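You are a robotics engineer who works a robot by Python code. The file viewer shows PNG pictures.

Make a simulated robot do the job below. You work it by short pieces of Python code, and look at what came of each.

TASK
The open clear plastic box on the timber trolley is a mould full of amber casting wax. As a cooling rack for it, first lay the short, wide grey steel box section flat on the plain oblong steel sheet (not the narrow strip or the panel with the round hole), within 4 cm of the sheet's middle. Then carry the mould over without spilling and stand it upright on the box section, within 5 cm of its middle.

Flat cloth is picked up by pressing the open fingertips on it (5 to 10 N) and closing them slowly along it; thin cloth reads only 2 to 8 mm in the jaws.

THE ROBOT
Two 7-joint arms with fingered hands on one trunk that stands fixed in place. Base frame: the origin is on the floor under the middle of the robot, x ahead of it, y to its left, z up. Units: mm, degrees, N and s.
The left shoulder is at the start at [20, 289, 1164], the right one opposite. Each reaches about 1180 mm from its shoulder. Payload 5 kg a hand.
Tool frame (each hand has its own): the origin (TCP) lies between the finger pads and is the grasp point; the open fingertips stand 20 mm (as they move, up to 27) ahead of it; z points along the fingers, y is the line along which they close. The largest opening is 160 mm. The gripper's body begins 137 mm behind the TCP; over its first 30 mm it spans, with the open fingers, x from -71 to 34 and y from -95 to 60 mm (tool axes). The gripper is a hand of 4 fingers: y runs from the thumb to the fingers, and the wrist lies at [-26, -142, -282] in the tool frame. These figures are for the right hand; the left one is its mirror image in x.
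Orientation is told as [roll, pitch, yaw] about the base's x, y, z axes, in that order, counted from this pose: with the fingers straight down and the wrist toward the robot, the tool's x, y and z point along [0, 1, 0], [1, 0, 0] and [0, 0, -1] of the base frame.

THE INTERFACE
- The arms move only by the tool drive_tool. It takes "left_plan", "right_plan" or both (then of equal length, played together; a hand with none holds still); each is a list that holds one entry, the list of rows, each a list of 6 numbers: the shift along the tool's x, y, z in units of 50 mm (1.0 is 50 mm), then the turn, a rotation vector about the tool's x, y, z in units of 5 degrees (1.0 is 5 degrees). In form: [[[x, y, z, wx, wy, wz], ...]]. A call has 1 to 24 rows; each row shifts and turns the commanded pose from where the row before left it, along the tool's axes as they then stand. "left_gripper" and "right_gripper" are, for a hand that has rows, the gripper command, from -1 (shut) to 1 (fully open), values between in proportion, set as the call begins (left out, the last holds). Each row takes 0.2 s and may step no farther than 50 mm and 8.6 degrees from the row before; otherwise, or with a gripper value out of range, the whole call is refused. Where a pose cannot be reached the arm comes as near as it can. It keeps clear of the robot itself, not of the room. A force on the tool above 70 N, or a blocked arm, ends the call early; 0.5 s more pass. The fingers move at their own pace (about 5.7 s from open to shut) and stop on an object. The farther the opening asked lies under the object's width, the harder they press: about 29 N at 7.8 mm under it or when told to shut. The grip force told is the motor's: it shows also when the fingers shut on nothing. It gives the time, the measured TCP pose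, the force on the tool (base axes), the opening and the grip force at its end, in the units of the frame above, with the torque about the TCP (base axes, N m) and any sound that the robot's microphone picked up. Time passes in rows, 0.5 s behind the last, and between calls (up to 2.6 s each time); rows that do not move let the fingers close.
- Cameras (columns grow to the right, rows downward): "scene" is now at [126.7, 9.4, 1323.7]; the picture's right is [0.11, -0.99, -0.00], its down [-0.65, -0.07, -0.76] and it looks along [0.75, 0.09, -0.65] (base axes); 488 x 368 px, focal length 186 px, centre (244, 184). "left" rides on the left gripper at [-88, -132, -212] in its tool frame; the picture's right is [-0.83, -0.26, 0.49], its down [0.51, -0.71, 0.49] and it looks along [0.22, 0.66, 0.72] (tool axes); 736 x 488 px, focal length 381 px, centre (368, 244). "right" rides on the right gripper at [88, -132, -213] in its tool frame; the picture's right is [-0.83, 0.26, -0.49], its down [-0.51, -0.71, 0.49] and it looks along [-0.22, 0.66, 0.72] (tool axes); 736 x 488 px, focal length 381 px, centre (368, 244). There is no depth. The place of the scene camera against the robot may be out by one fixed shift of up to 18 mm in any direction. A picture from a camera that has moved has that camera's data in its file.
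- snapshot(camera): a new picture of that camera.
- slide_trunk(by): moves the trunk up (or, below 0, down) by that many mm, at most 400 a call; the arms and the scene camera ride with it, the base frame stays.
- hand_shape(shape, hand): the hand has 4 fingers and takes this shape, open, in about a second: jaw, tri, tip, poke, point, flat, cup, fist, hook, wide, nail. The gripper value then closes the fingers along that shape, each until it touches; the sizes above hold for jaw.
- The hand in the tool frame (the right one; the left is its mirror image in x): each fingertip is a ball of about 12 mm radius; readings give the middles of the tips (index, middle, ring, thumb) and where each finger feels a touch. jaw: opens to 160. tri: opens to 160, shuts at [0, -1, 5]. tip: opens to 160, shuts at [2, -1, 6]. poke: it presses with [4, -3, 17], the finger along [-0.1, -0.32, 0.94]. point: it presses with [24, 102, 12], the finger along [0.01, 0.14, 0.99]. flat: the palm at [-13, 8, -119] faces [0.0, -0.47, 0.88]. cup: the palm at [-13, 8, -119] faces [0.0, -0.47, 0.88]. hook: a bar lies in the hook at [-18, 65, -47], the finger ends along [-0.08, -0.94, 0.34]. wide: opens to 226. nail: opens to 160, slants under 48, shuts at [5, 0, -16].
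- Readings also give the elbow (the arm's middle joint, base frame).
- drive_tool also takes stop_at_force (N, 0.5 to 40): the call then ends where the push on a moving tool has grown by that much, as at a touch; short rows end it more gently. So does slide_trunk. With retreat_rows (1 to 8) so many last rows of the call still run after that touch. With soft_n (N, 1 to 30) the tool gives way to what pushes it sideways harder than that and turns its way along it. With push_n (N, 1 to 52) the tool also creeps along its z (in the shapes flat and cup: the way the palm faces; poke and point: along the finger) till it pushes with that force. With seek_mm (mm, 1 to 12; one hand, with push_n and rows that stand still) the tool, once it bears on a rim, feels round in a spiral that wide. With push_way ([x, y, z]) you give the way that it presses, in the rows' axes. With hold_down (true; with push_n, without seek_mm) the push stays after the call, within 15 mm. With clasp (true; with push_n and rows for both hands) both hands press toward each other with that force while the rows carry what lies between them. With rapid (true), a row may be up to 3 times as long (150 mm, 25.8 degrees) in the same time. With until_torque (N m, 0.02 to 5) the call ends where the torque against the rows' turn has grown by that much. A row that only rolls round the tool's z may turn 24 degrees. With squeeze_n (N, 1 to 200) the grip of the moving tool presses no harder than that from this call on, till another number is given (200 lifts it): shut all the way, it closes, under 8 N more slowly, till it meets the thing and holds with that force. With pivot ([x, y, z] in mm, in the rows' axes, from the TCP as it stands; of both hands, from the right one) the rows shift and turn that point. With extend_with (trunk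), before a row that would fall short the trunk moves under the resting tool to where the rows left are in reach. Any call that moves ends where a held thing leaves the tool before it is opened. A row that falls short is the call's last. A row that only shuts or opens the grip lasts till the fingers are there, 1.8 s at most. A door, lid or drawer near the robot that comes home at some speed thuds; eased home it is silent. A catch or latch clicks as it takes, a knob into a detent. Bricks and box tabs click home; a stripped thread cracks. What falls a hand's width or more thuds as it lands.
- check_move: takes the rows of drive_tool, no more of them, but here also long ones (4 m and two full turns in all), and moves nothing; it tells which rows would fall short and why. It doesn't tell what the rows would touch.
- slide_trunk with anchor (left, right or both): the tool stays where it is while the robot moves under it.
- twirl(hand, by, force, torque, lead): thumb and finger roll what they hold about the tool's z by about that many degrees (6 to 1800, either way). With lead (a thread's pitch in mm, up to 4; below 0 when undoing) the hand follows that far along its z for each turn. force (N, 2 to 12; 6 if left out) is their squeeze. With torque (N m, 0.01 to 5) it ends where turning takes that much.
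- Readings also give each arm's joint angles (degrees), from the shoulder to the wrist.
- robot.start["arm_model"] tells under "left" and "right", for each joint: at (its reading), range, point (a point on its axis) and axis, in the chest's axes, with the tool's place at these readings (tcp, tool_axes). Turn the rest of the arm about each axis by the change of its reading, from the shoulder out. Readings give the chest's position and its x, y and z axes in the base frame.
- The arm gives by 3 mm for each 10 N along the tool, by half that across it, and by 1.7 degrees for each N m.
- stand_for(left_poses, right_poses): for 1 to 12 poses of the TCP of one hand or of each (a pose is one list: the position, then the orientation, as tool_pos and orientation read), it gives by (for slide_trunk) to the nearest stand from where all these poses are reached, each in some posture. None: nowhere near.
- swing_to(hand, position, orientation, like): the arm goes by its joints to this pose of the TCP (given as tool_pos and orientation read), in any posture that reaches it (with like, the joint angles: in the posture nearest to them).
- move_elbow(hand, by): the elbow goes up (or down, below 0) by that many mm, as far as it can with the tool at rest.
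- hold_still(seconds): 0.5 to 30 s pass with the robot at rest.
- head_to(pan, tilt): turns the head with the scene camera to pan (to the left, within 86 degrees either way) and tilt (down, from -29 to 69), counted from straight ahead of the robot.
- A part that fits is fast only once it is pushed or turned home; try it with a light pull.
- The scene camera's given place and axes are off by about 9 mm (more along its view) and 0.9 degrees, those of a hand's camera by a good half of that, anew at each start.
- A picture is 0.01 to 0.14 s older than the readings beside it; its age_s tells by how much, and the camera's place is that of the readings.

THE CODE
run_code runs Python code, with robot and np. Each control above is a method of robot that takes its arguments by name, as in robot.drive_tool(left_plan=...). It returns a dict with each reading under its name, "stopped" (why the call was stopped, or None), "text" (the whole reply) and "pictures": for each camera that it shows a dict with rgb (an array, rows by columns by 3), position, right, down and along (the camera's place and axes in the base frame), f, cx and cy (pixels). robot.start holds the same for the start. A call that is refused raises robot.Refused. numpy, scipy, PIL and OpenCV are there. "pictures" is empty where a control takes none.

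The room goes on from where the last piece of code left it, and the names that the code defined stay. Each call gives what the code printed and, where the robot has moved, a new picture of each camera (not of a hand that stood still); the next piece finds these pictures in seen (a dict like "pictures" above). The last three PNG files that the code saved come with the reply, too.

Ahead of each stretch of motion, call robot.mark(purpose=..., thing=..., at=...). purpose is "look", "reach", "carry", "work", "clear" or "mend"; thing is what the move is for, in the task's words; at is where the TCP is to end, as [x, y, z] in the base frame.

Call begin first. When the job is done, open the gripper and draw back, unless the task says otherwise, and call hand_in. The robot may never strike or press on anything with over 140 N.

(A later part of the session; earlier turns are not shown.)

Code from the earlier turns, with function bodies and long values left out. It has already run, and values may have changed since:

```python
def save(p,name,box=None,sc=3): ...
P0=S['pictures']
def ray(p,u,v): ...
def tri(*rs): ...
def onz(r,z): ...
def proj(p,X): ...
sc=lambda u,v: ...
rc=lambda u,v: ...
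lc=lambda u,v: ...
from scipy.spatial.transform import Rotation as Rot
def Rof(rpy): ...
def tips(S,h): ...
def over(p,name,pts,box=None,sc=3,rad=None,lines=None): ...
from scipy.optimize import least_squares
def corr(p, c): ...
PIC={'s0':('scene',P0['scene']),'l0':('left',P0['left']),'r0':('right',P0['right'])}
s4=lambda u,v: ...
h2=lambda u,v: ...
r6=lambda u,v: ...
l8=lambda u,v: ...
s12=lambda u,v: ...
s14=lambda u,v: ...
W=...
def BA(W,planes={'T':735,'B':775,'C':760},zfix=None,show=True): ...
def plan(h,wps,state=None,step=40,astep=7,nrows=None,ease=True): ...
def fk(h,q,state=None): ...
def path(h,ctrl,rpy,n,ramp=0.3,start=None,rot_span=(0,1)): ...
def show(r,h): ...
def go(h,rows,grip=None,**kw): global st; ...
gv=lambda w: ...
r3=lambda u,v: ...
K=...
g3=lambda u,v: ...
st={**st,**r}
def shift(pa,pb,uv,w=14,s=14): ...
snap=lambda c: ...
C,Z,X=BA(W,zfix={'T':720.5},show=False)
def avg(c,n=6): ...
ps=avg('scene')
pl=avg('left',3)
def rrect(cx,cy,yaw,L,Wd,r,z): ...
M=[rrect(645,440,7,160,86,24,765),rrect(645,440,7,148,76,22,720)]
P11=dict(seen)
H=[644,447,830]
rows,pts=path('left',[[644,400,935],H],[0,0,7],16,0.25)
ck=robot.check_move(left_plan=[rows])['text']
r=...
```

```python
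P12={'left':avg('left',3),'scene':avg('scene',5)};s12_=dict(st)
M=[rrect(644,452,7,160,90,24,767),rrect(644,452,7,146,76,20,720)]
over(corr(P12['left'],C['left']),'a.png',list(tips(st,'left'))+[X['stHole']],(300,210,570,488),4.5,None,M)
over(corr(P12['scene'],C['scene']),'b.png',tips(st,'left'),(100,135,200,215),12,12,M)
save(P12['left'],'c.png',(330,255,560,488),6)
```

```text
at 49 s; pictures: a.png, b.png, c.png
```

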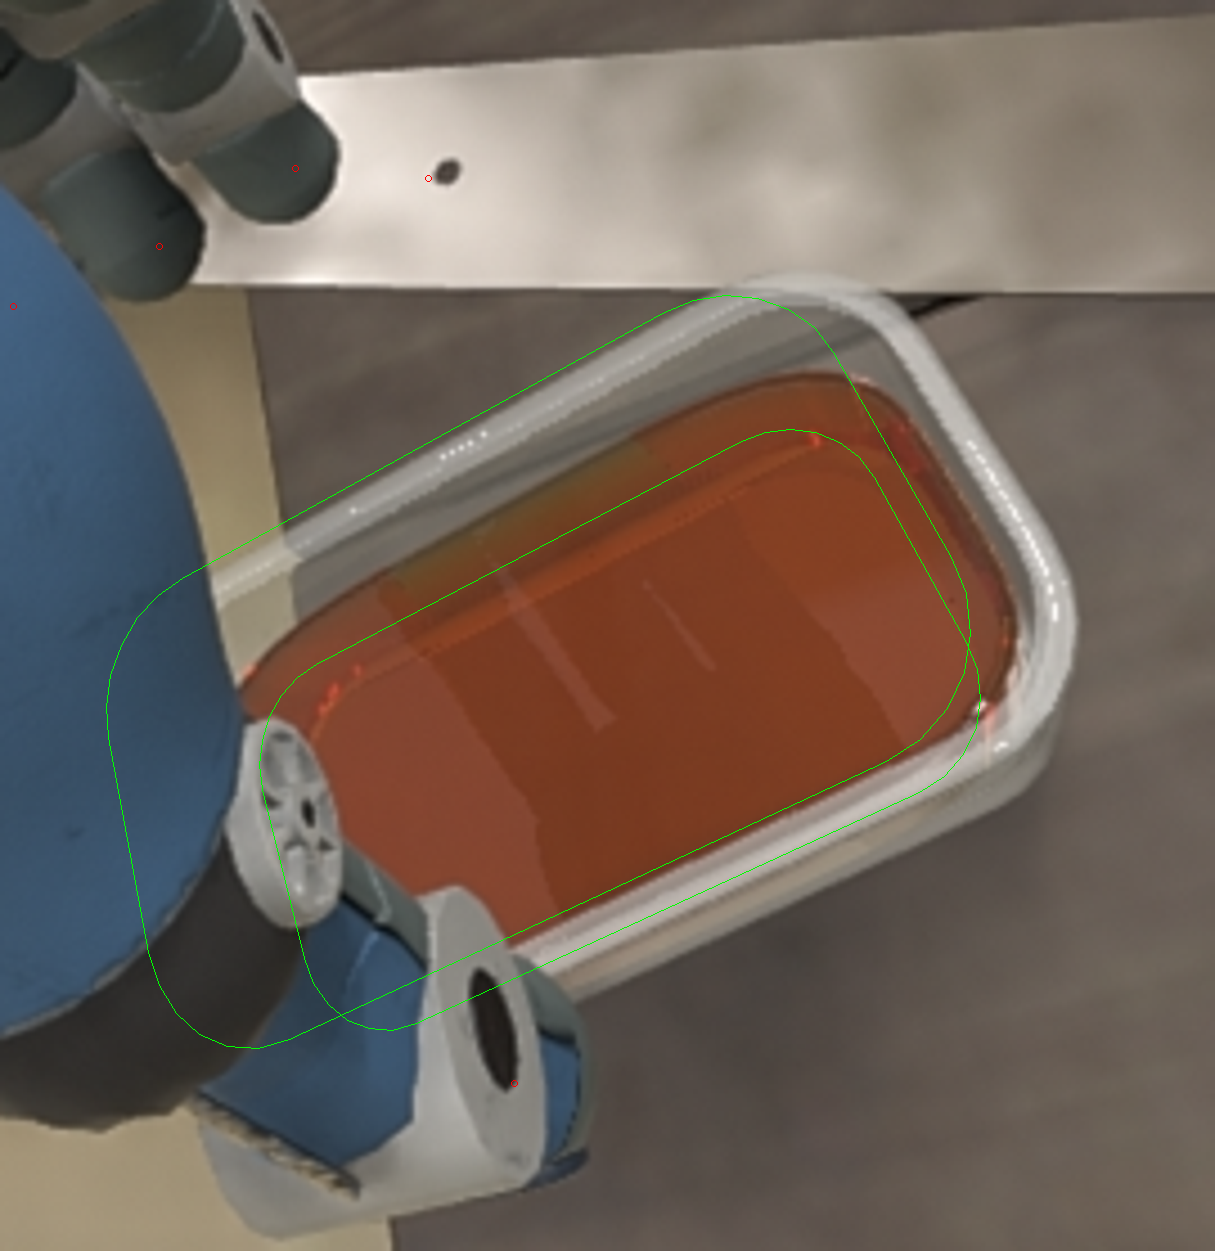

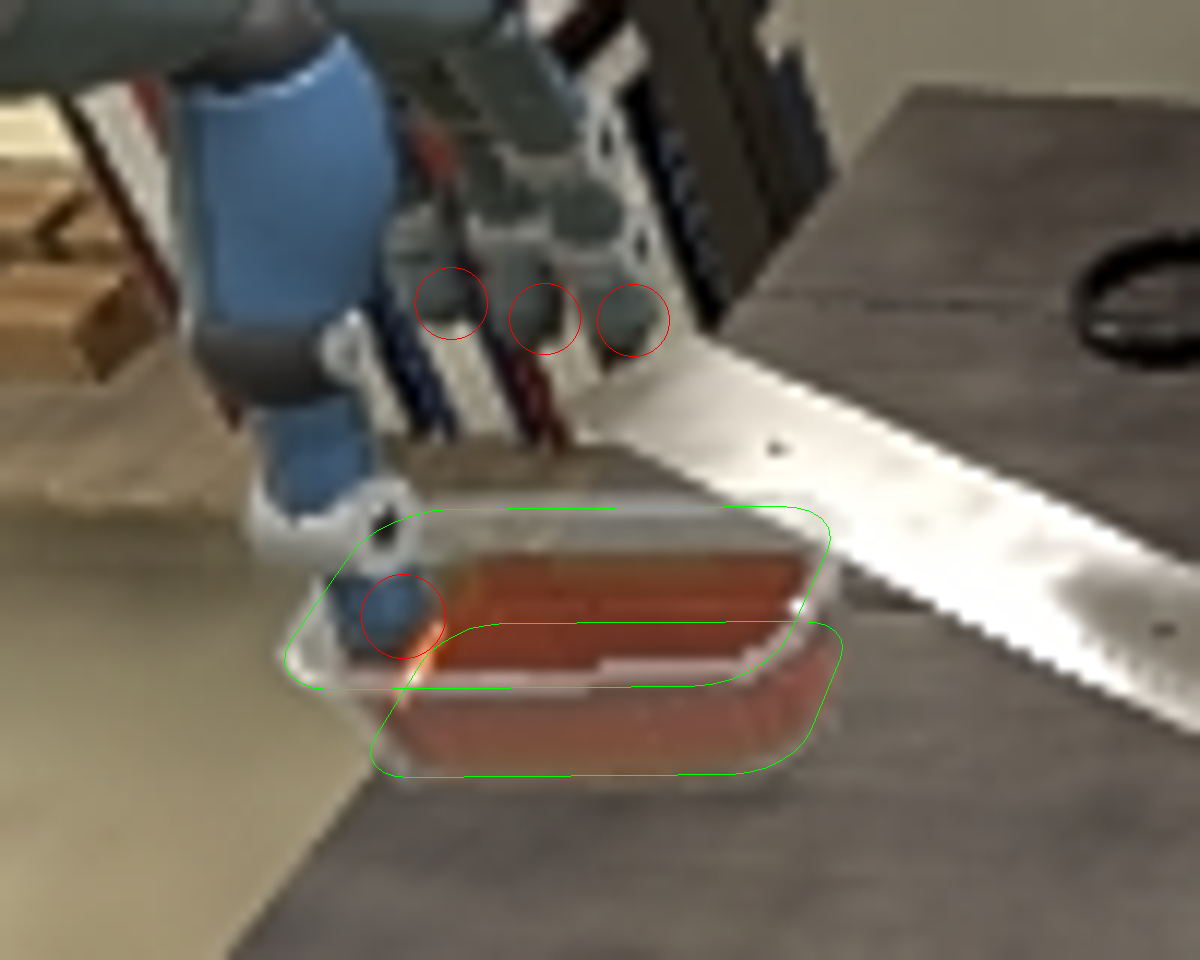

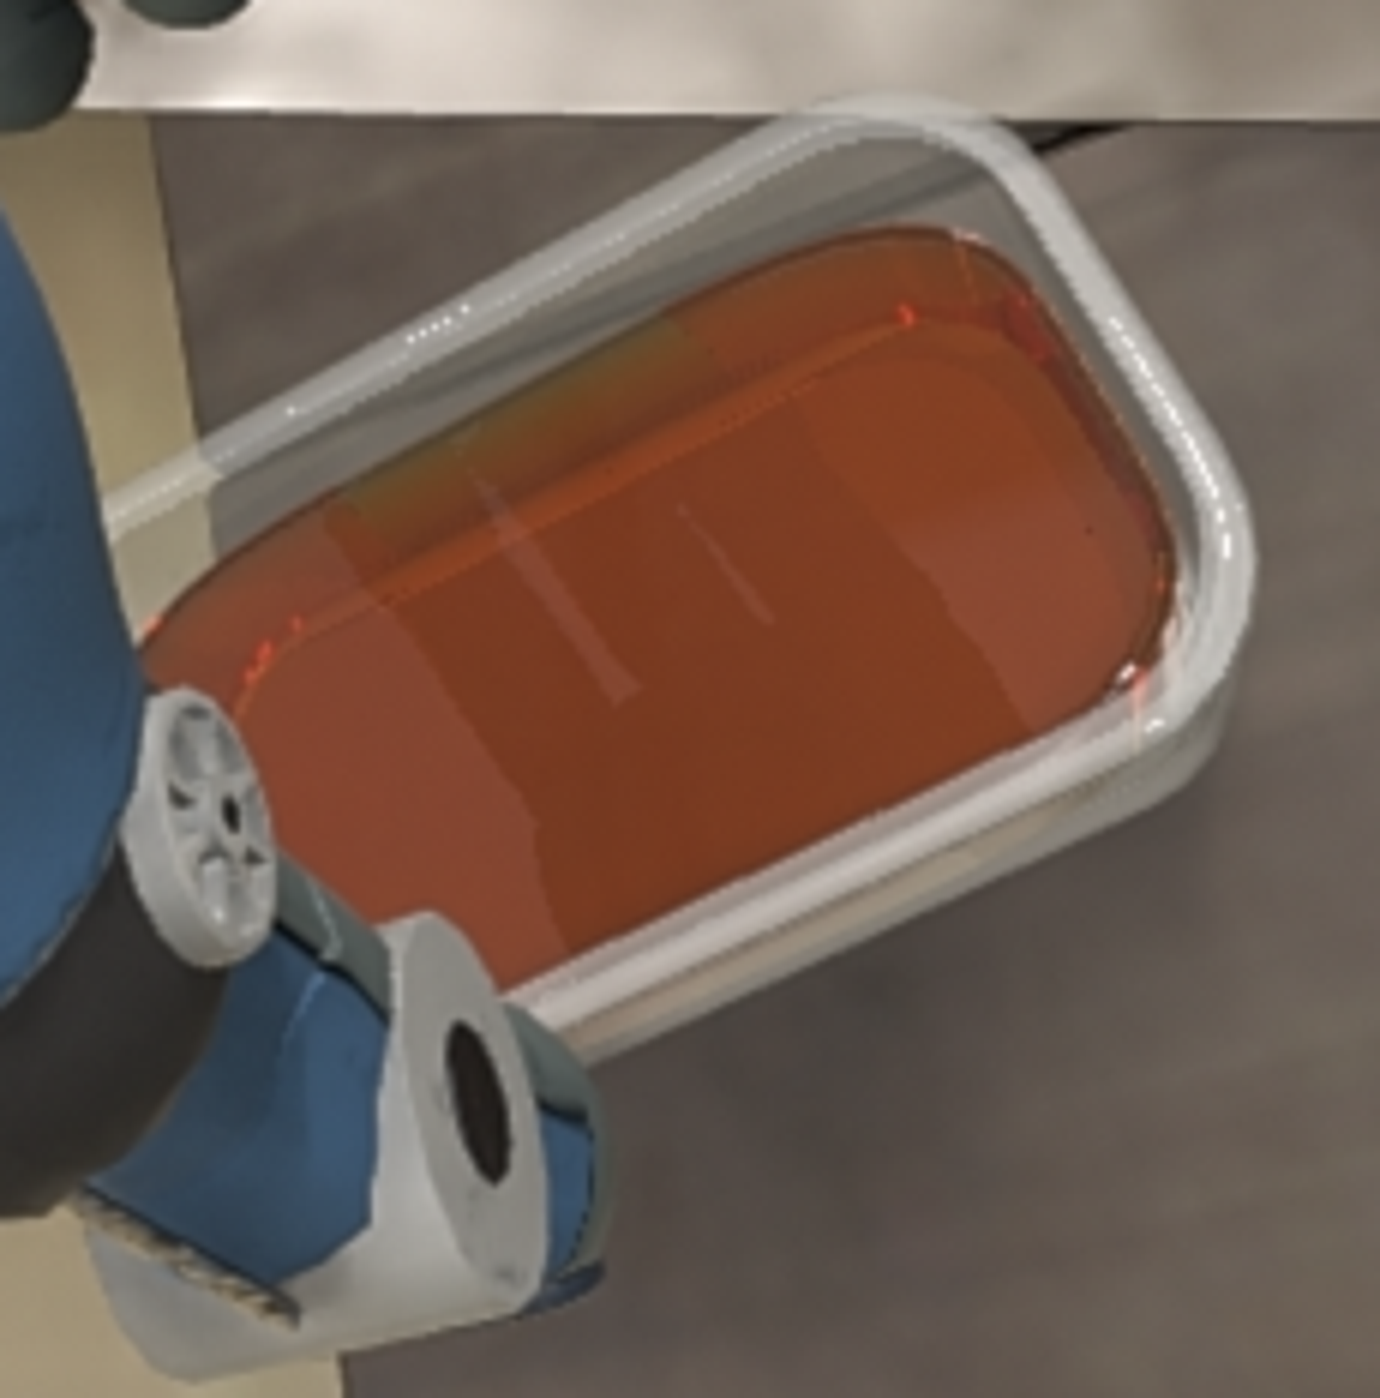

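```python
PIC['l12']=('left',P12['left']);PIC['s12']=('scene',P12['scene']);PIC['l11']=('left',P11['left'])
l45=lambda u,v:(300+u/4.5,210+v/4.5); sb=lambda u,v:(100+u/12,135+v/12); l6=lambda u,v:(330+u/6,255+v/6); s11=lambda u,v:(110+u/14,155+v/14); l11=lambda u,v:(140+u/8,420+v/8)
W['stHole'][1].update(l12=l45(447,171),s12=sb(777,448),l11=h2(392,838))
W['stHole2']=('T',{'l12':(613,241.7),'s12':sb(1163,629),'s0':s14(1102,447)})
W['tFL']=('T',{'l12':(333,129.5),'s12':sb(915,87)})
t2=tips(s12_,'left')
K+=[('l12',t2[0],l45(279,160),1.5),('l12',t2[1],l45(144,240),1.5)]+[('s12',t2[i],sb(u,v),0.6) for i,(u,v) in enumerate([(617,315),(528,312),(437,293),(385,612)])]
C,Z,X=BA(W,zfix={'T':720.7},show=False);print(C,Z)
ql,qs,qs11,ql11=corr(P12['left'],C['left']),corr(P12['scene'],C['scene']),corr(P11['scene'],C['scene']),corr(P11['left'],C['left'])
rimobs=[(ql,l6(*uv)) for uv in [(105,495),(400,330),(700,158),(800,105),(900,90),(1000,120),(1100,255),(1200,415),(1250,520),(1245,620),(1180,725),(900,868),(600,1008)]]
rimobs+=[(qs11,s11(*uv)) for uv in [(178,490),(230,400),(300,322),(450,302),(650,300),(825,380),(790,470),(700,522),(500,530),(230,530)]]
rimobs+=[(ql11,l11(*uv)) for uv in [(200,535),(350,425),(460,366),(520,385),(555,470),(560,540)]]
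def dist(L,u):
    a,b=L[:-1],L[1:];t=np.clip(((u-a)*(b-a)).sum(1)/(((b-a)**2).sum(1)+1e-9),0,1);return np.linalg.norm(a+t[:,None]*(b-a)-u,axis=1).min()
def rr(x):
    c=rrect(*x);return [dist(np.array([proj(q,p) for p in c]),np.array(u)) for q,u in rimobs]
o=least_squares(rr,[636,440,7,160,90,24,772]);print(o.x.round(1),np.round(o.fun,1));MR=o.x
M=[rrect(*MR),rrect(MR[0],MR[1],MR[2],MR[3]-16,MR[4]-16,20,720),rrect(MR[0],MR[1],MR[2],MR[3]-18,MR[4]-18,22,750)]
over(ql,'a.png',list(tips(st,'left'))+[X['stHole']],(300,210,570,488),4.5,None,M)
over(qs11,'b.png',[],(110,155,190,215),14,None,M)
```

```text
{'scene': array([ 4.73013760e+00,  6.42336657e+00,  2.14818500e+01, -5.83779131e-01,
        2.02033526e-01, -1.45621175e-02]), 'left': array([-5.0637056 , -4.23447645,  2.6606077 , -0.31675425, -0.58602246,
       -0.0277277 ]), 'right': array([-0.14644204,  6.58713876, -7.15515638, -0.85630513, -0.46012186,
        0.59194935])} {'T': np.float64(719.939721803845), 'B': np.float64(755.3232555148644), 'C': np.float64(740.6917063560969)}
[636.  437.7   8.1 163.1  92.   25.9 776.8] [0.4 0.7 0.3 0.3 0.4 0.7 0.2 0.3 0.1 0.3 0.2 0.2 0.4 0.  0.2 0.2 0.1 0.1
 0.  0.5 0.7 0.8 0.4 1.2 1.4 0.2 0.3 0.1 0.2]
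at 49 s; pictures: a.png, b.png
```

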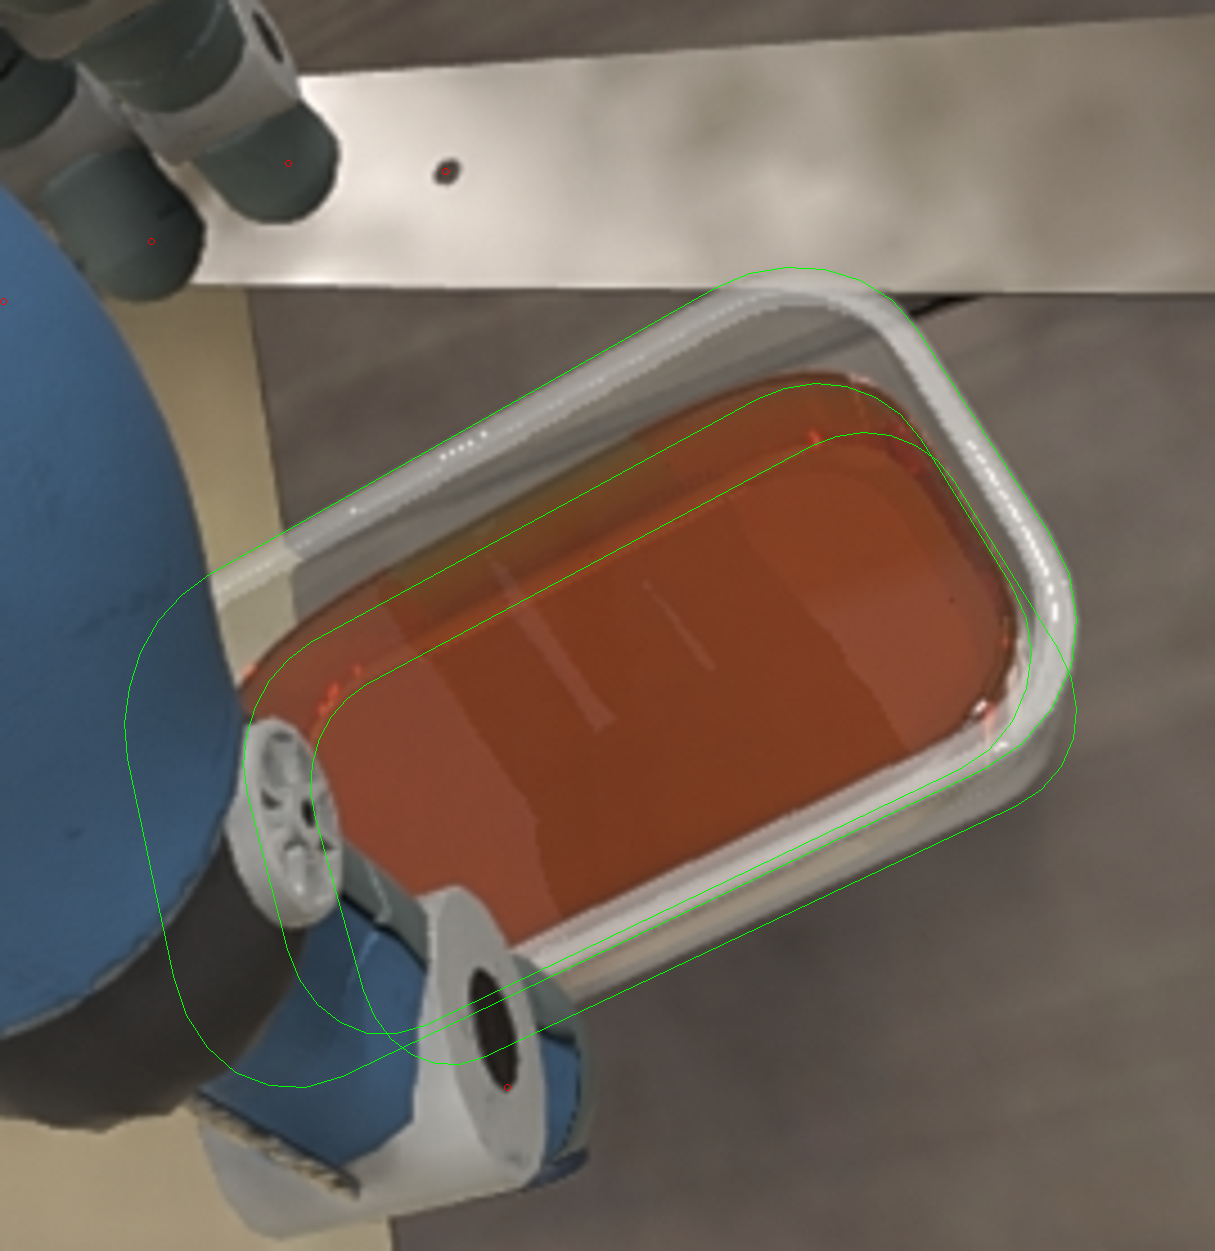

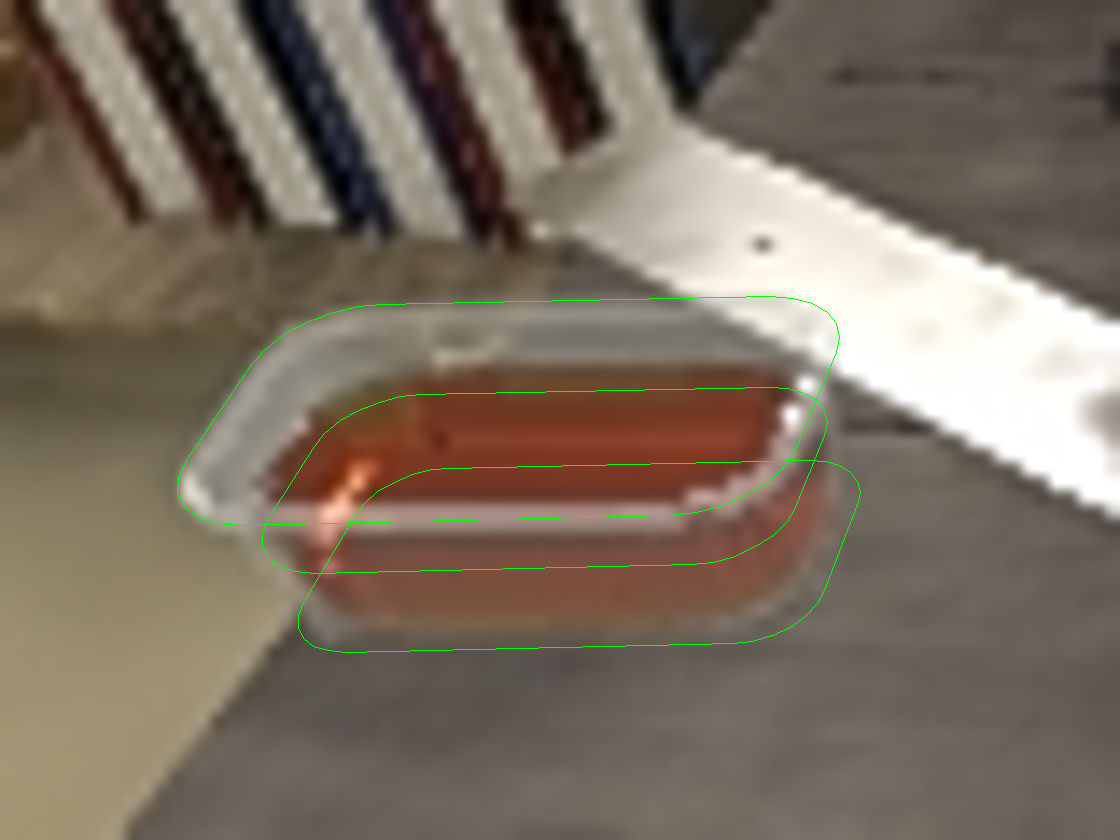

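```python
GM=[637.5,430.5,759]
rows,pts=path('left',[[637.5,430.5,815],[637.5,430.5,800],GM],[0,0,8],9,0.4)
ck=robot.check_move(left_plan=[rows])['text'];print(ck,pts.round())
robot.mark(purpose='reach',thing='mould (open clear plastic box of wax)',at=GM)
if ck.startswith('every row'): r=go('left',rows)
over(corr(snap('left'),C['left']),'a.png',list(tips(st,'left')),(280,160,620,488),4,12,M[:1])
```

```text
every row is in reach
left fingertips at the last pose, as now bent (base frame): [[714.0, 432.0, 751.0], [710.0, 461.0, 752.0], [707.0, 490.0, 758.0], [563.0, 421.0, 753.0]] [[642. 446. 832.]
 [640. 442. 826.]
 [639. 436. 817.]
 [638. 433. 804.]
 [638. 431. 792.]
 [638. 431. 779.]
 [638. 431. 768.]
 [638. 431. 761.]
 [638. 430. 759.]]
t 50.7 stopped None
   t: 50.7
   left_tool_pos: [638.5, 432.0, 758.2]
   left_orientation: [0.2, 0.3, 8.1]
   left_ft_force: [0.2, 0.3, 0.7]
   left_wrist_torque: [-0.04, -0.02, -0.01]
   left_gripper_width: 125.7
   left_grip_force: 0.0
   left_shape: jaw
   left_fingertips: [[-11.0, 74.8, 6.8], [18.9, 75.4, 6.3], [47.9, 75.9, -0.1], [0.2, -76.3, 5.2]]
   left_joint angles: [140.7, 46.8, 11.0, 119.0, 49.9, 32.9, -83.9]
   left_elbow: [242.0, 610.4, 1329.1]
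   left joints allow a turn about the tool's z of: [210.0, -350.0]
   trunk travel left (down, up): [-112.0, 578.0]
   chest position: [6.7, 1.5, 1109.7]
   chest axes: [[1.0, 0.0, -0.0059], [0.0, 1.0, 0.0], [0.0059, 0.0, 1.0]]
   head pan, tilt: [6.4, 40.3]
at 51 s; pictures: scene, left, a.png
```

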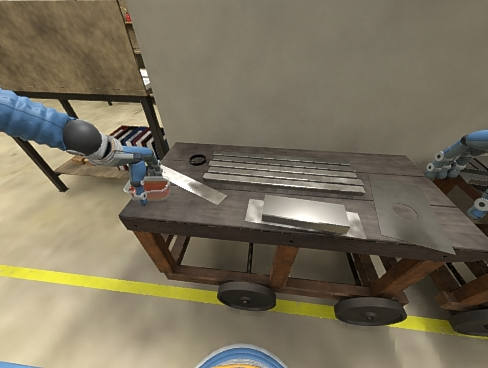

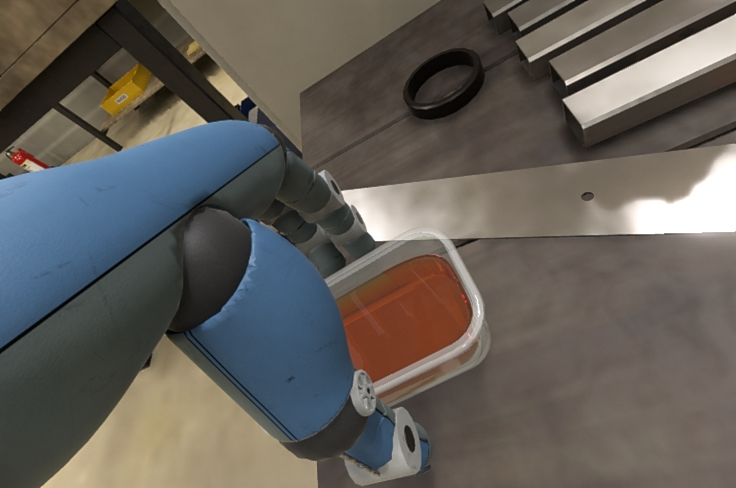

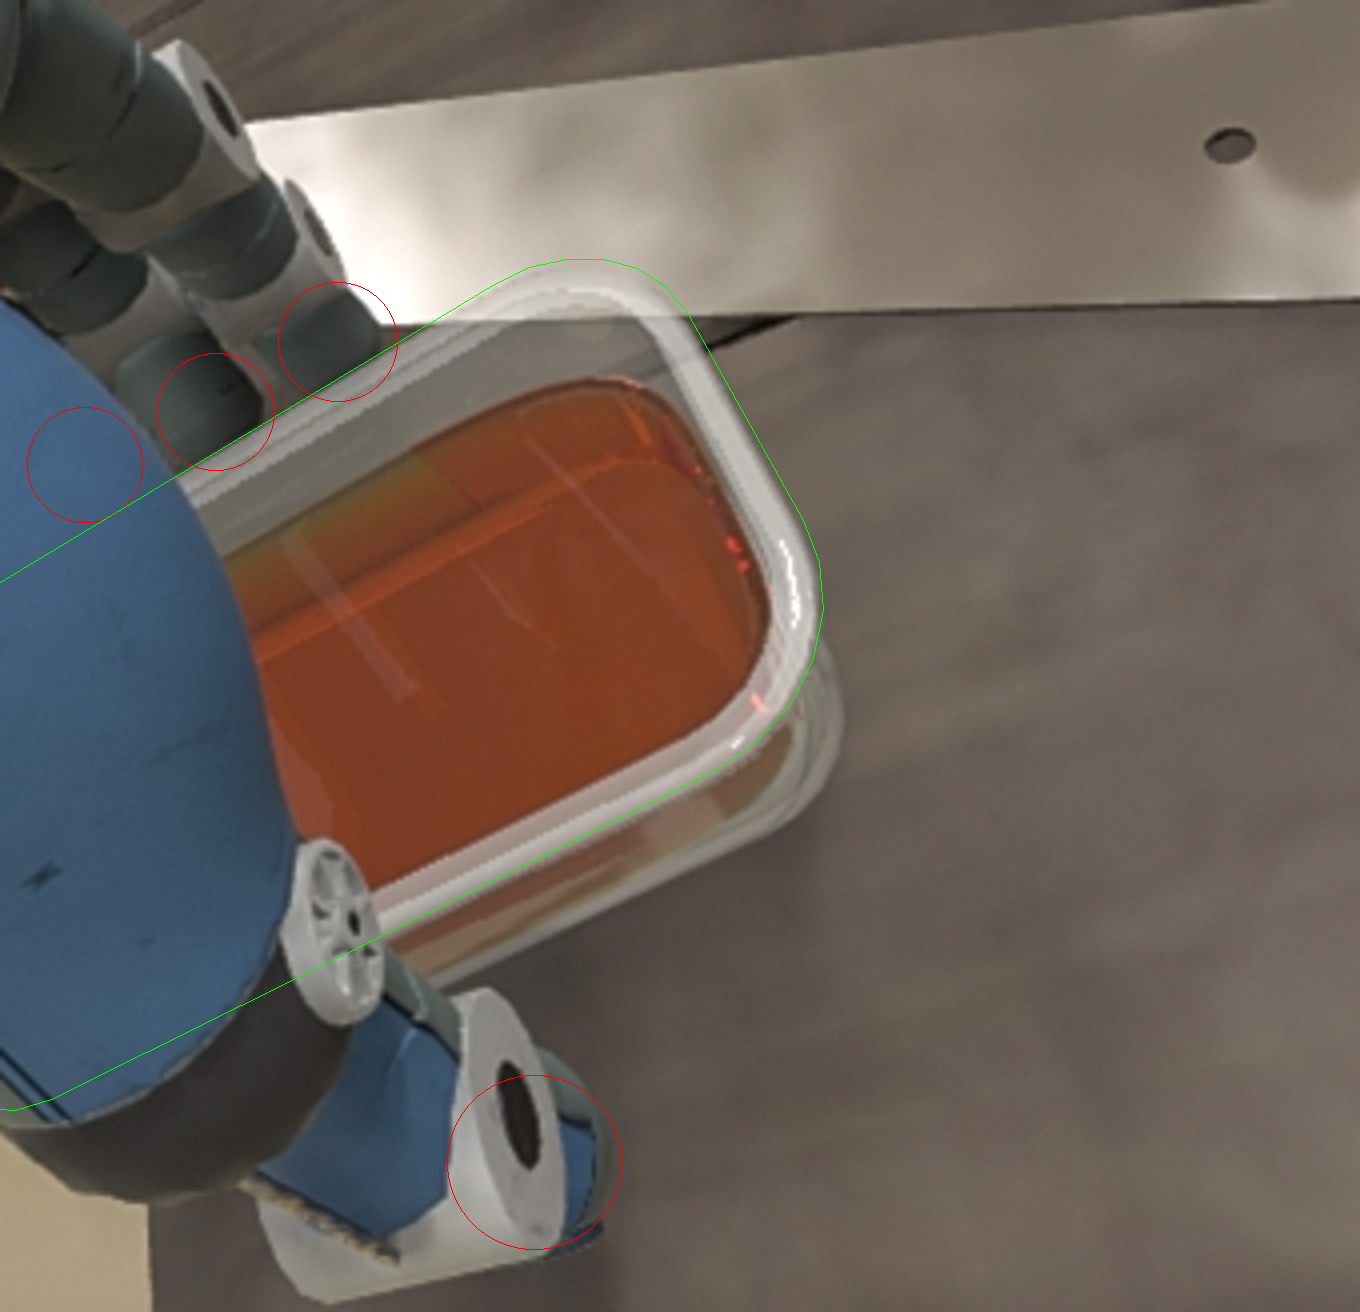

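```python
P13=dict(seen)
r=go('left',[[0]*6]*4,-1,squeeze_n=15)
```

```text
t 54.5 stopped None
   t: 54.5
   left_tool_pos: [638.6, 431.8, 757.9]
   left_orientation: [0.3, 0.0, 7.9]
   left_ft_force: [-1.5, -0.9, 0.4]
   left_mean force: [-0.2, 0.09, 0.07]
   left_wrist_torque: [0.05, -0.12, 0.02]
   left_gripper_width: 69.4
   left_grip_force: 15.0
   left_shape: jaw
   left_fingertips: [[-9.7, 42.1, 5.6], [20.1, 42.6, 6.4], [48.0, 43.6, 0.7], [-0.3, -55.7, 4.1]]
   left_touch: [[-10.2, 33.0, 6.7], [19.8, 33.7, 5.4], [48.6, 33.2, -1.4], [0.1, -47.8, -7.9]]
   left_joint angles: [140.6, 47.1, 11.2, 119.3, 49.0, 33.2, -83.6]
   left_elbow: [240.6, 611.3, 1326.4]
   left joints allow a turn about the tool's z of: [210.0, -350.0]
   trunk travel left (down, up): [-112.0, 578.0]
   chest position: [6.7, 1.5, 1109.7]
   chest axes: [[1.0, 0.0, -0.0059], [0.0, 1.0, 0.0], [0.0059, 0.0, 1.0]]
   head pan, tilt: [6.4, 40.3]
at 55 s; pictures: scene, left
```

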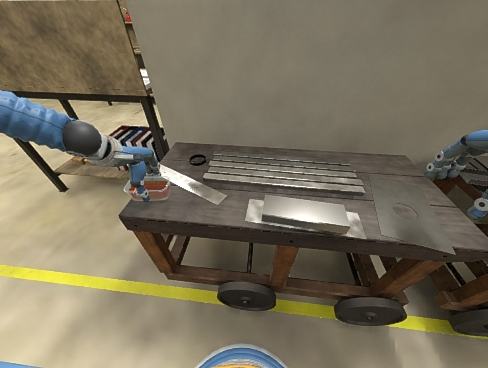

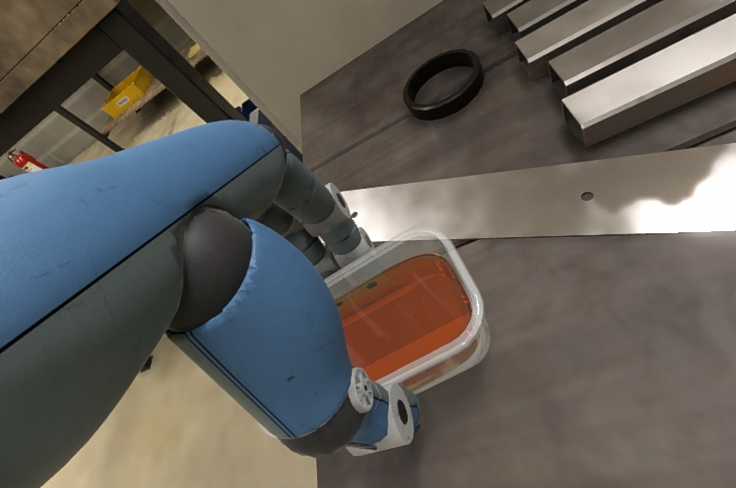

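```python
P14=dict(seen);sm=dict(st)
ms=[(428,233),(478,318),(385,390),(484,355),(335,280)]
print([shift(P13['left'],P14['left'],c) for c in ms])
robot.mark(purpose='carry',thing='mould (open clear plastic box of wax)',at=[587,-161,799])
r=go('left',[[0,0,-d/50,0,0,0] for d in (0.7,1.5,2.5,3,3,2.5,1.5,0.7)])
pn=snap('left');print([shift(P14['left'],pn,c) for c in ms])
def held(Ms,state):
    Ra,Rb=Rof(sm['left_orientation']),Rof(state['left_orientation'])
    return [(m-sm['left_tool_pos'])@Ra@Rb.T+state['left_tool_pos'] for m in Ms]
over(corr(pn,C['left']),'a.png',[],(280,160,620,488),4,12,held(M[:1],st))
over(corr(avg('scene',4),C['scene']),'b.png',[],(100,135,200,215),12,12,held(M[:1],st))
```

```text
[(0.25, 0.0, 0.99), (-0.5, -2.5, 0.99), (14.0, -8.25, 0.81), (-0.25, -1.5, 0.96), (-0.75, 0.25, 0.96)]
t 56.4 stopped None
   t: 56.4
   left_tool_pos: [639.3, 432.5, 773.7]
   left_orientation: [0.1, 0.3, 8.0]
   left_ft_force: [-0.4, 0.6, -5.5]
   left_wrist_torque: [-0.03, -0.03, -0.02]
   left_gripper_width: 69.3
   left_grip_force: 15.1
   left_shape: jaw
   left_fingertips: [[-10.0, 42.5, 6.1], [20.1, 42.6, 6.4], [48.0, 43.6, 0.7], [0.1, -55.4, 5.0]]
   left_touch: [[-10.5, 32.6, 6.0], [19.3, 32.7, 5.8], [48.5, 32.9, 0.1], [-0.5, -47.9, -7.5]]
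   left_joint angles: [142.9, 46.8, 10.5, 119.6, 52.3, 32.9, -86.0]
   left_elbow: [234.1, 607.7, 1338.9]
   left joints allow a turn about the tool's z of: [210.0, -350.0]
   trunk travel left (down, up): [-112.0, 578.0]
   chest position: [7.0, 1.8, 1110.0]
   chest axes: [[1.0, 0.0, -0.0062], [0.0, 1.0, -0.0003], [0.0062, 0.0003, 1.0]]
   head pan, tilt: [6.4, 40.3]
[(-14.0, 9.75, 0.92), (-0.25, -0.5, 0.99), (0.0, -0.25, 1.0), (0.0, 0.0, 0.99), (0.25, 0.0, 1.0)]
at 56 s; pictures: scene, left, a.png, b.png
```

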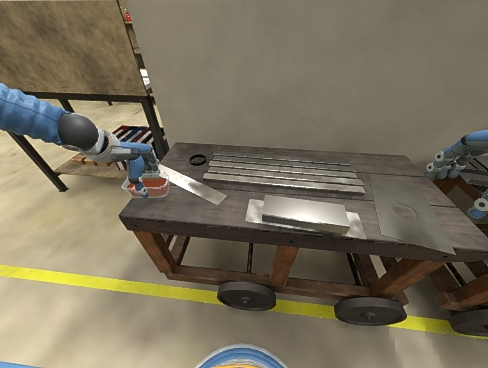

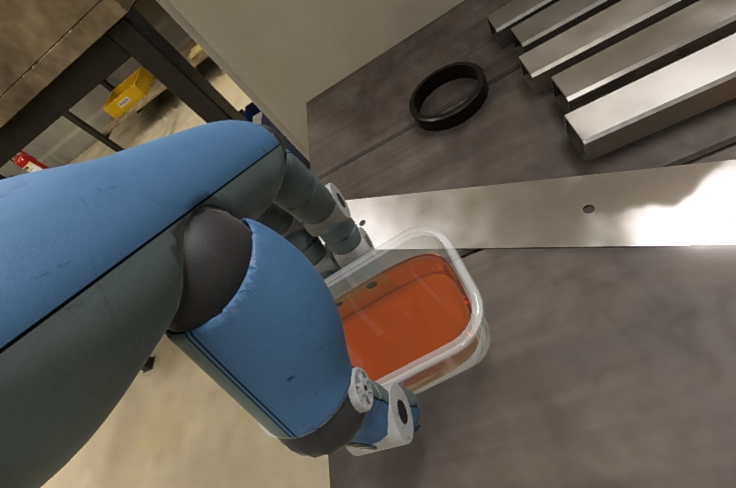

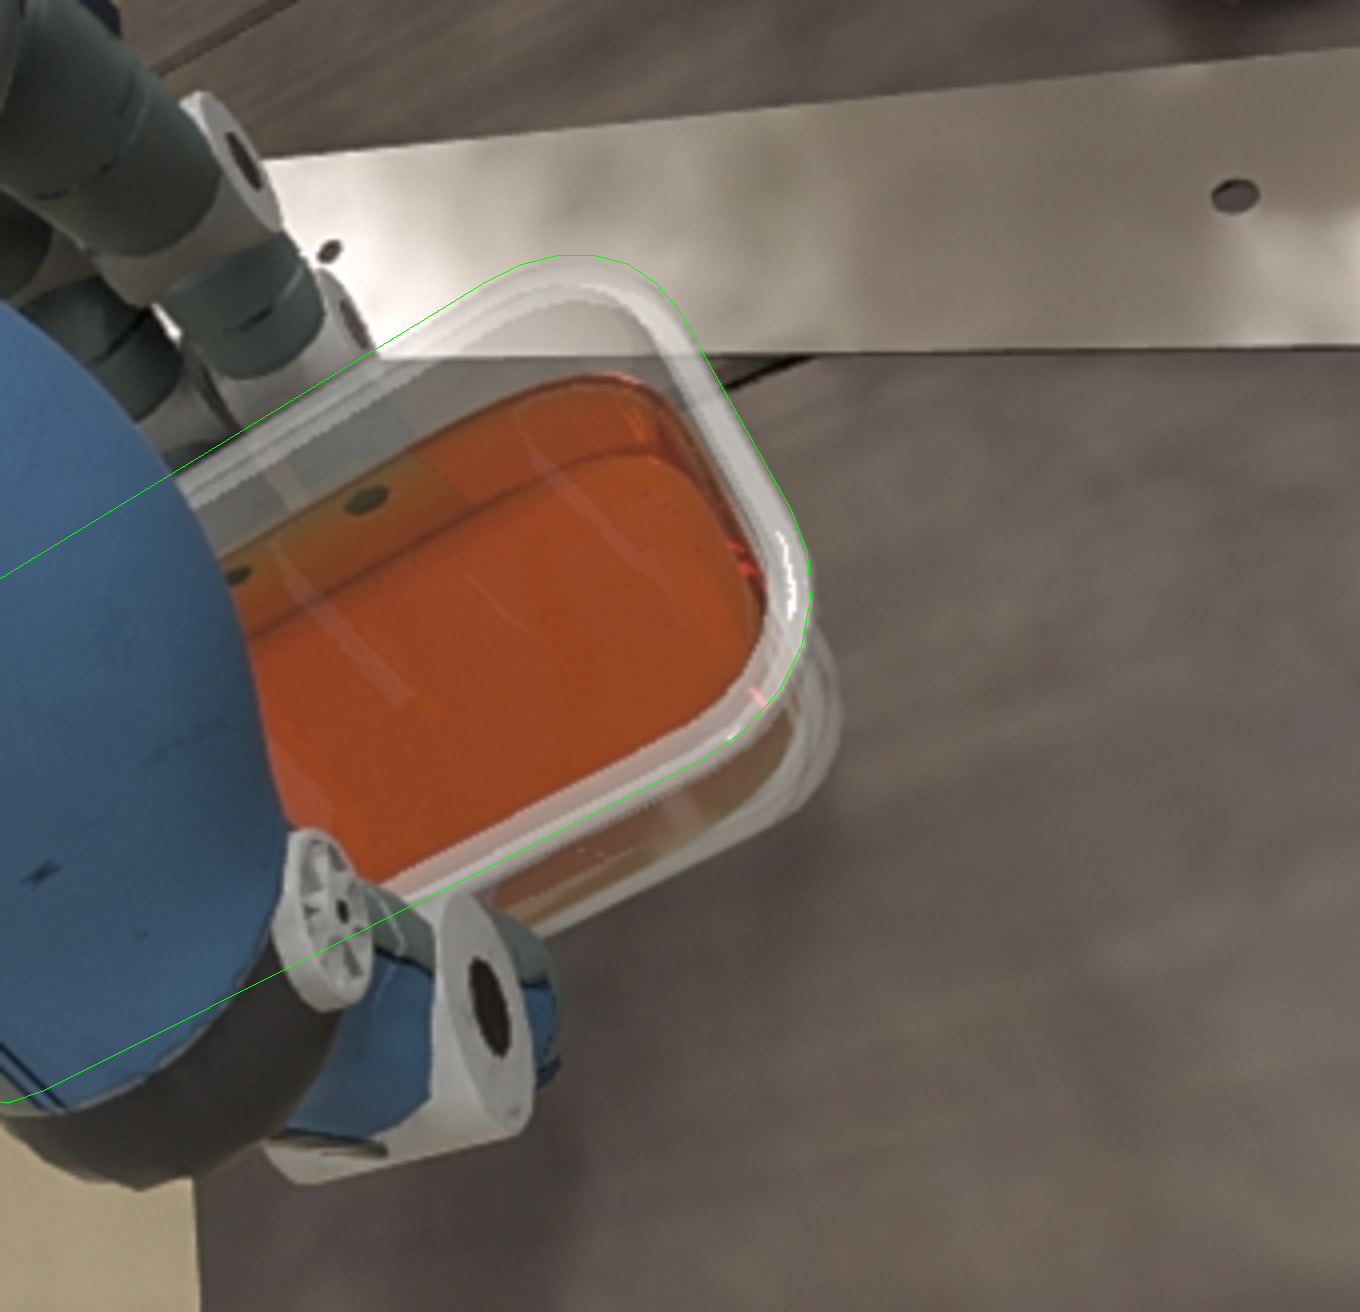

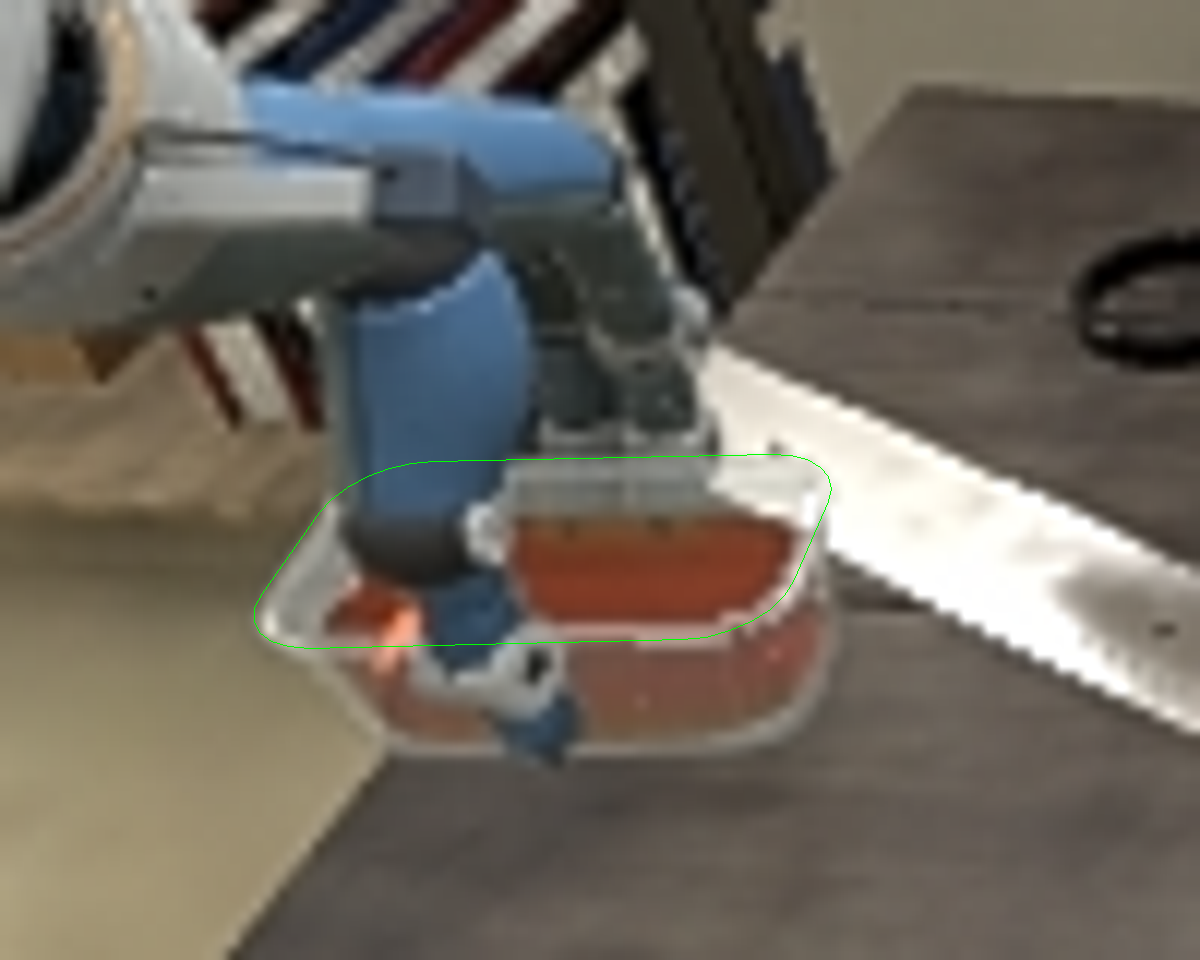

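```python
P15=dict(seen)
qr=corr(P11['right'],C['right'])
print([onz(ray(qr,*uv),759) for uv in [(121.5,208.5),(30,286)]],[onz(ray(qr,*uv),721) for uv in [(180.5,257.5),(100,346)]])
rows,pts=path('left',[[636,400,815],[622,300,828],[604,125,828]],[0.2,0.1,1.5],24,0.33)
rows2,pts2=path('left',[[590,-80,828],[587,-161,815]],[0.2,0.1,-4.3],24,0.33,start=(np.array([604,125,828.]),Rof([0.2,0.1,1.5])))
ck=robot.check_move(left_plan=[rows])['text'];print(ck,np.linalg.norm(np.array(rows)[:,:3],axis=1).max()*50)
ck2=robot.check_move(left_plan=[plan('left',[([604,125,828],[0.2,0.1,1.5]),([587,-161,815],[0.2,0.1,-4.3]),([587,-161,796],[0.2,0.1,-4.3]),([587,-161,900],[0.2,0.1,-4.3])])])['text'];print(ck2)
if ck.startswith('every row') and ck2.startswith('every row'):
    r=go('left',rows);print([shift(P15['left'],snap('left'),c) for c in ms])
```

```text
[array([ 626.4, -296.1,  759. ]), array([ 529.1, -288.8,  759. ])] [array([ 627.5, -359. ,  721. ]), array([ 518. , -350.1,  721. ])]
every row is in reach
left fingertips at the last pose, as now bent (base frame): [[646.0, 115.0, 821.0], [645.0, 145.0, 821.0], [646.0, 173.0, 827.0], [547.0, 123.0, 822.0]] 18.412924563618752
every row is in reach
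left fingertips at the last pose, as now bent (base frame): [[628.0, -175.0, 892.0], [630.0, -145.0, 893.0], [633.0, -117.0, 899.0], [530.0, -158.0, 893.0]]
t 62.3 stopped None
   t: 62.3
   left_tool_pos: [602.6, 124.2, 826.7]
   left_orientation: [0.1, -0.2, 1.5]
   left_ft_force: [0.0, -0.3, -5.5]
   left_wrist_torque: [-0.04, -0.02, 0.02]
   left_gripper_width: 69.5
   left_grip_force: 14.8
   left_shape: jaw
   left_fingertips: [[-10.3, 42.0, 6.6], [18.6, 43.1, 5.7], [48.0, 43.6, 0.7], [0.8, -56.2, 3.9]]
   left_touch: [[-10.0, 33.4, 6.0], [19.0, 33.0, 5.1], [47.9, 34.0, -1.0], [0.8, -47.9, -5.5]]
   left_joint angles: [136.4, 19.5, 36.7, 125.7, 63.3, 46.2, -65.6]
   left_elbow: [334.6, 420.9, 1400.7]
   left joints allow a turn about the tool's z of: [240.0, -320.0]
   trunk travel left (down, up): [-112.0, 578.0]
   chest position: [8.1, -1.7, 1111.9]
   chest axes: [[1.0, 0.0, -0.0064], [0.0, 1.0, 0.0019], [0.0064, -0.0019, 1.0]]
   head pan, tilt: [6.4, 40.3]
[(0.75, 1.75, 0.59), (-0.5, 2.75, 0.98), (-1.75, 1.0, 0.98), (0.0, 1.25, 0.97), (-0.5, 0.0, 0.98)]
at 62 s; pictures: scene, left
```

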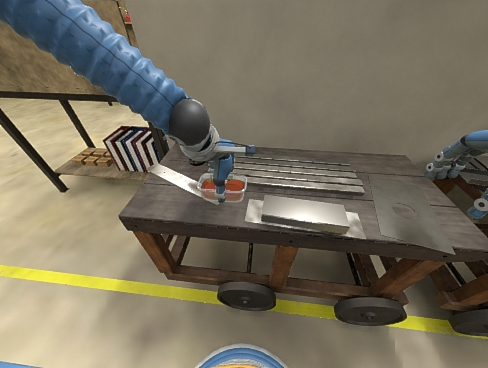

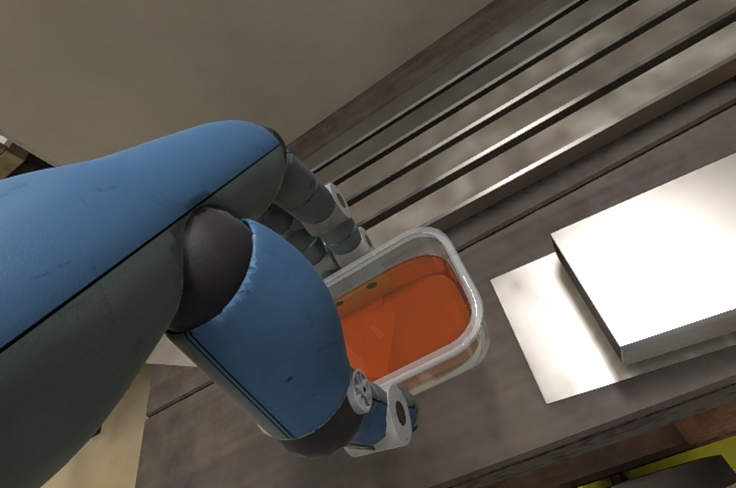

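```python
P16=dict(seen);q=corr(P16['left'],C['left'])
Lc=[onz(ray(q,*uv),759) for uv in [(551,233.5),(621,350)]];Rc=[onz(ray(qr,*uv),759) for uv in [(121.5,208.5),(30,286)]]
Ls=[onz(ray(q,*uv),721) for uv in [(490.5,279),(547,403.5)]]
BC=np.mean(Lc+Rc,axis=0);d=np.mean(Lc,0)-np.mean(Rc,0);byaw=float(np.degrees(np.arctan2(-d[0],d[1])));print(Lc,Ls,BC,byaw)
off=Rof(sm['left_orientation']).T@(np.array([MR[0],MR[1],758])-sm['left_tool_pos']);print(off)
T=BC-Rof([0,0,byaw])@off;T[2]=812;print(T)
assert np.linalg.norm(T[:2]-[587,-161])<12
rows,pts=path('left',[[T[0]+4,-100,828],T],[0.2,0.1,byaw],24,0.33)
ck=robot.check_move(left_plan=[rows])['text'];print(ck)
robot.mark(purpose='carry',thing='mould (open clear plastic box of wax)',at=[float(T[0]),float(T[1]),798])
if ck.startswith('every row'):
    r=go('left',rows);print([shift(P16['left'],snap('left'),c) for c in ms])
```

```text
[array([644.9, -15.8, 759. ]), array([548.1,  -7. , 759. ])] [array([654.2,  42.4, 721. ]), array([543.6,  50.3, 721. ])] [ 587.125 -151.925  759.   ] -3.816780975722422
[ 6.18777259 -1.72076229 -0.06760197]
[ 588.43004955 -158.2135927   812.        ]
every row is in reach
left fingertips at the last pose, as now bent (base frame): [[630.0, -171.0, 805.0], [633.0, -142.0, 805.0], [636.0, -114.0, 811.0], [533.0, -154.0, 808.0]]
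t 67.4 stopped None
   t: 67.4
   left_tool_pos: [589.3, -157.7, 810.4]
   left_orientation: [0.3, 0.0, -3.8]
   left_ft_force: [0.1, -0.7, -5.4]
   left_wrist_torque: [-0.02, -0.07, -0.04]
   left_gripper_width: 69.5
   left_grip_force: 15.1
   left_shape: jaw
   left_fingertips: [[-9.8, 42.1, 6.1], [18.6, 43.1, 5.7], [48.0, 43.6, 0.7], [-0.4, -55.3, 4.9]]
   left_touch: [[-10.1, 33.7, 6.8], [19.1, 33.3, 5.4], [48.4, 33.8, -1.0], [-0.6, -47.1, -7.2]]
   left_joint angles: [128.0, -9.1, 52.5, 103.5, 79.4, 51.4, -66.9]
   left_elbow: [378.3, 192.5, 1363.5]
   left joints allow a turn about the tool's z of: [50.0, -90.0]
   trunk travel left (down, up): [-112.0, 578.0]
   chest position: [8.3, -4.8, 1110.0]
   chest axes: [[1.0, 0.0, -0.0066], [0.0, 1.0, 0.0041], [0.0066, -0.0041, 1.0]]
   head pan, tilt: [6.4, 40.3]
[(6.75, 3.5, 0.54), (-0.25, 0.25, 0.41), (1.25, -1.25, 0.98), (-13.5, -14.0, 0.63), (0.75, -0.5, 0.95)]
at 67 s; pictures: scene, left
```

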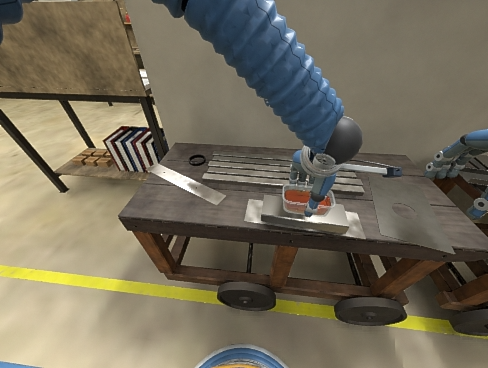

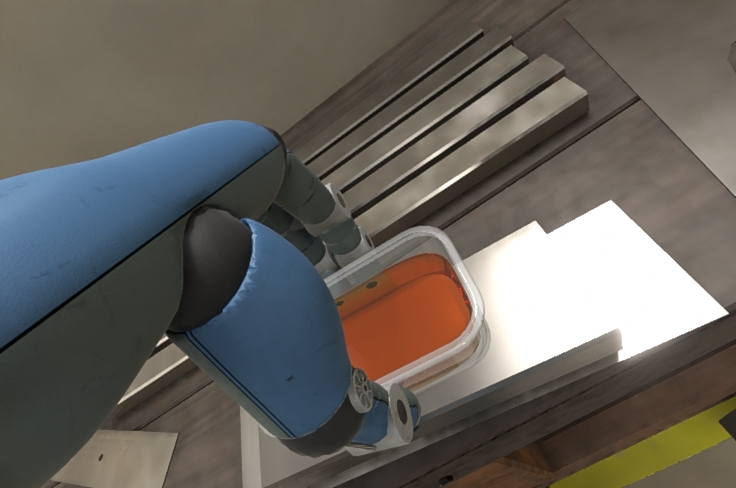

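```python
P17=dict(seen);q=corr(P17['left'],C['left'])
print([onz(ray(q,*uv),759) for uv in [(535.5,220.5),(619.5,330)]],Rc)
r=go('left',[[0,-0.1/50,d/50,0,0,0] for d in (1,2,2.5,2,1.5)]+[[0,0,1/50,0,0,0]]*10,stop_at_force=4.5)
```

```text
[array([ 625.2, -295.3,  759. ]), array([ 529. , -287.1,  759. ])] [array([ 626.4, -296.1,  759. ]), array([ 529.1, -288.8,  759. ])]
t 70.1 stopped stopped in row 11 (left hand): the force on the tool changed by as much as was asked; the commanded pose now lies on the row's line, as far along as the tool got
   t: 70.1
   left_tool_pos: [588.4, -158.1, 799.7]
   left_orientation: [0.3, -0.1, -4.0]
   left_ft_force: [0.9, 0.3, -3.9]
   left_wrist_torque: [-0.02, -0.05, -0.02]
   left_gripper_width: 69.8
   left_grip_force: 14.9
   left_shape: jaw
   left_fingertips: [[-9.8, 41.8, 5.8], [18.6, 43.1, 5.7], [48.9, 43.1, 0.7], [-0.4, -55.3, 4.9]]
   left_touch: [[-10.5, 32.6, 6.0], [18.7, 33.1, 5.0], [47.7, 33.2, -1.1], [-0.2, -48.2, -7.7]]
   left_joint angles: [127.2, -9.6, 51.8, 103.7, 78.0, 51.1, -65.4]
   left_elbow: [378.8, 187.2, 1360.0]
   left joints allow a turn about the tool's z of: [50.0, -90.0]
   trunk travel left (down, up): [-113.0, 577.0]
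   chest position: [8.2, -4.7, 1110.0]
   chest axes: [[1.0, 0.0, -0.0065], [0.0, 1.0, 0.004], [0.0065, -0.004, 1.0]]
   head pan, tilt: [6.4, 40.3]
   stopped in row 11 (left hand): the force on the tool changed by as much as was asked; the commanded pose now lies on the row's line, as far along as the tool got
at 70 s; pictures: scene, left
```

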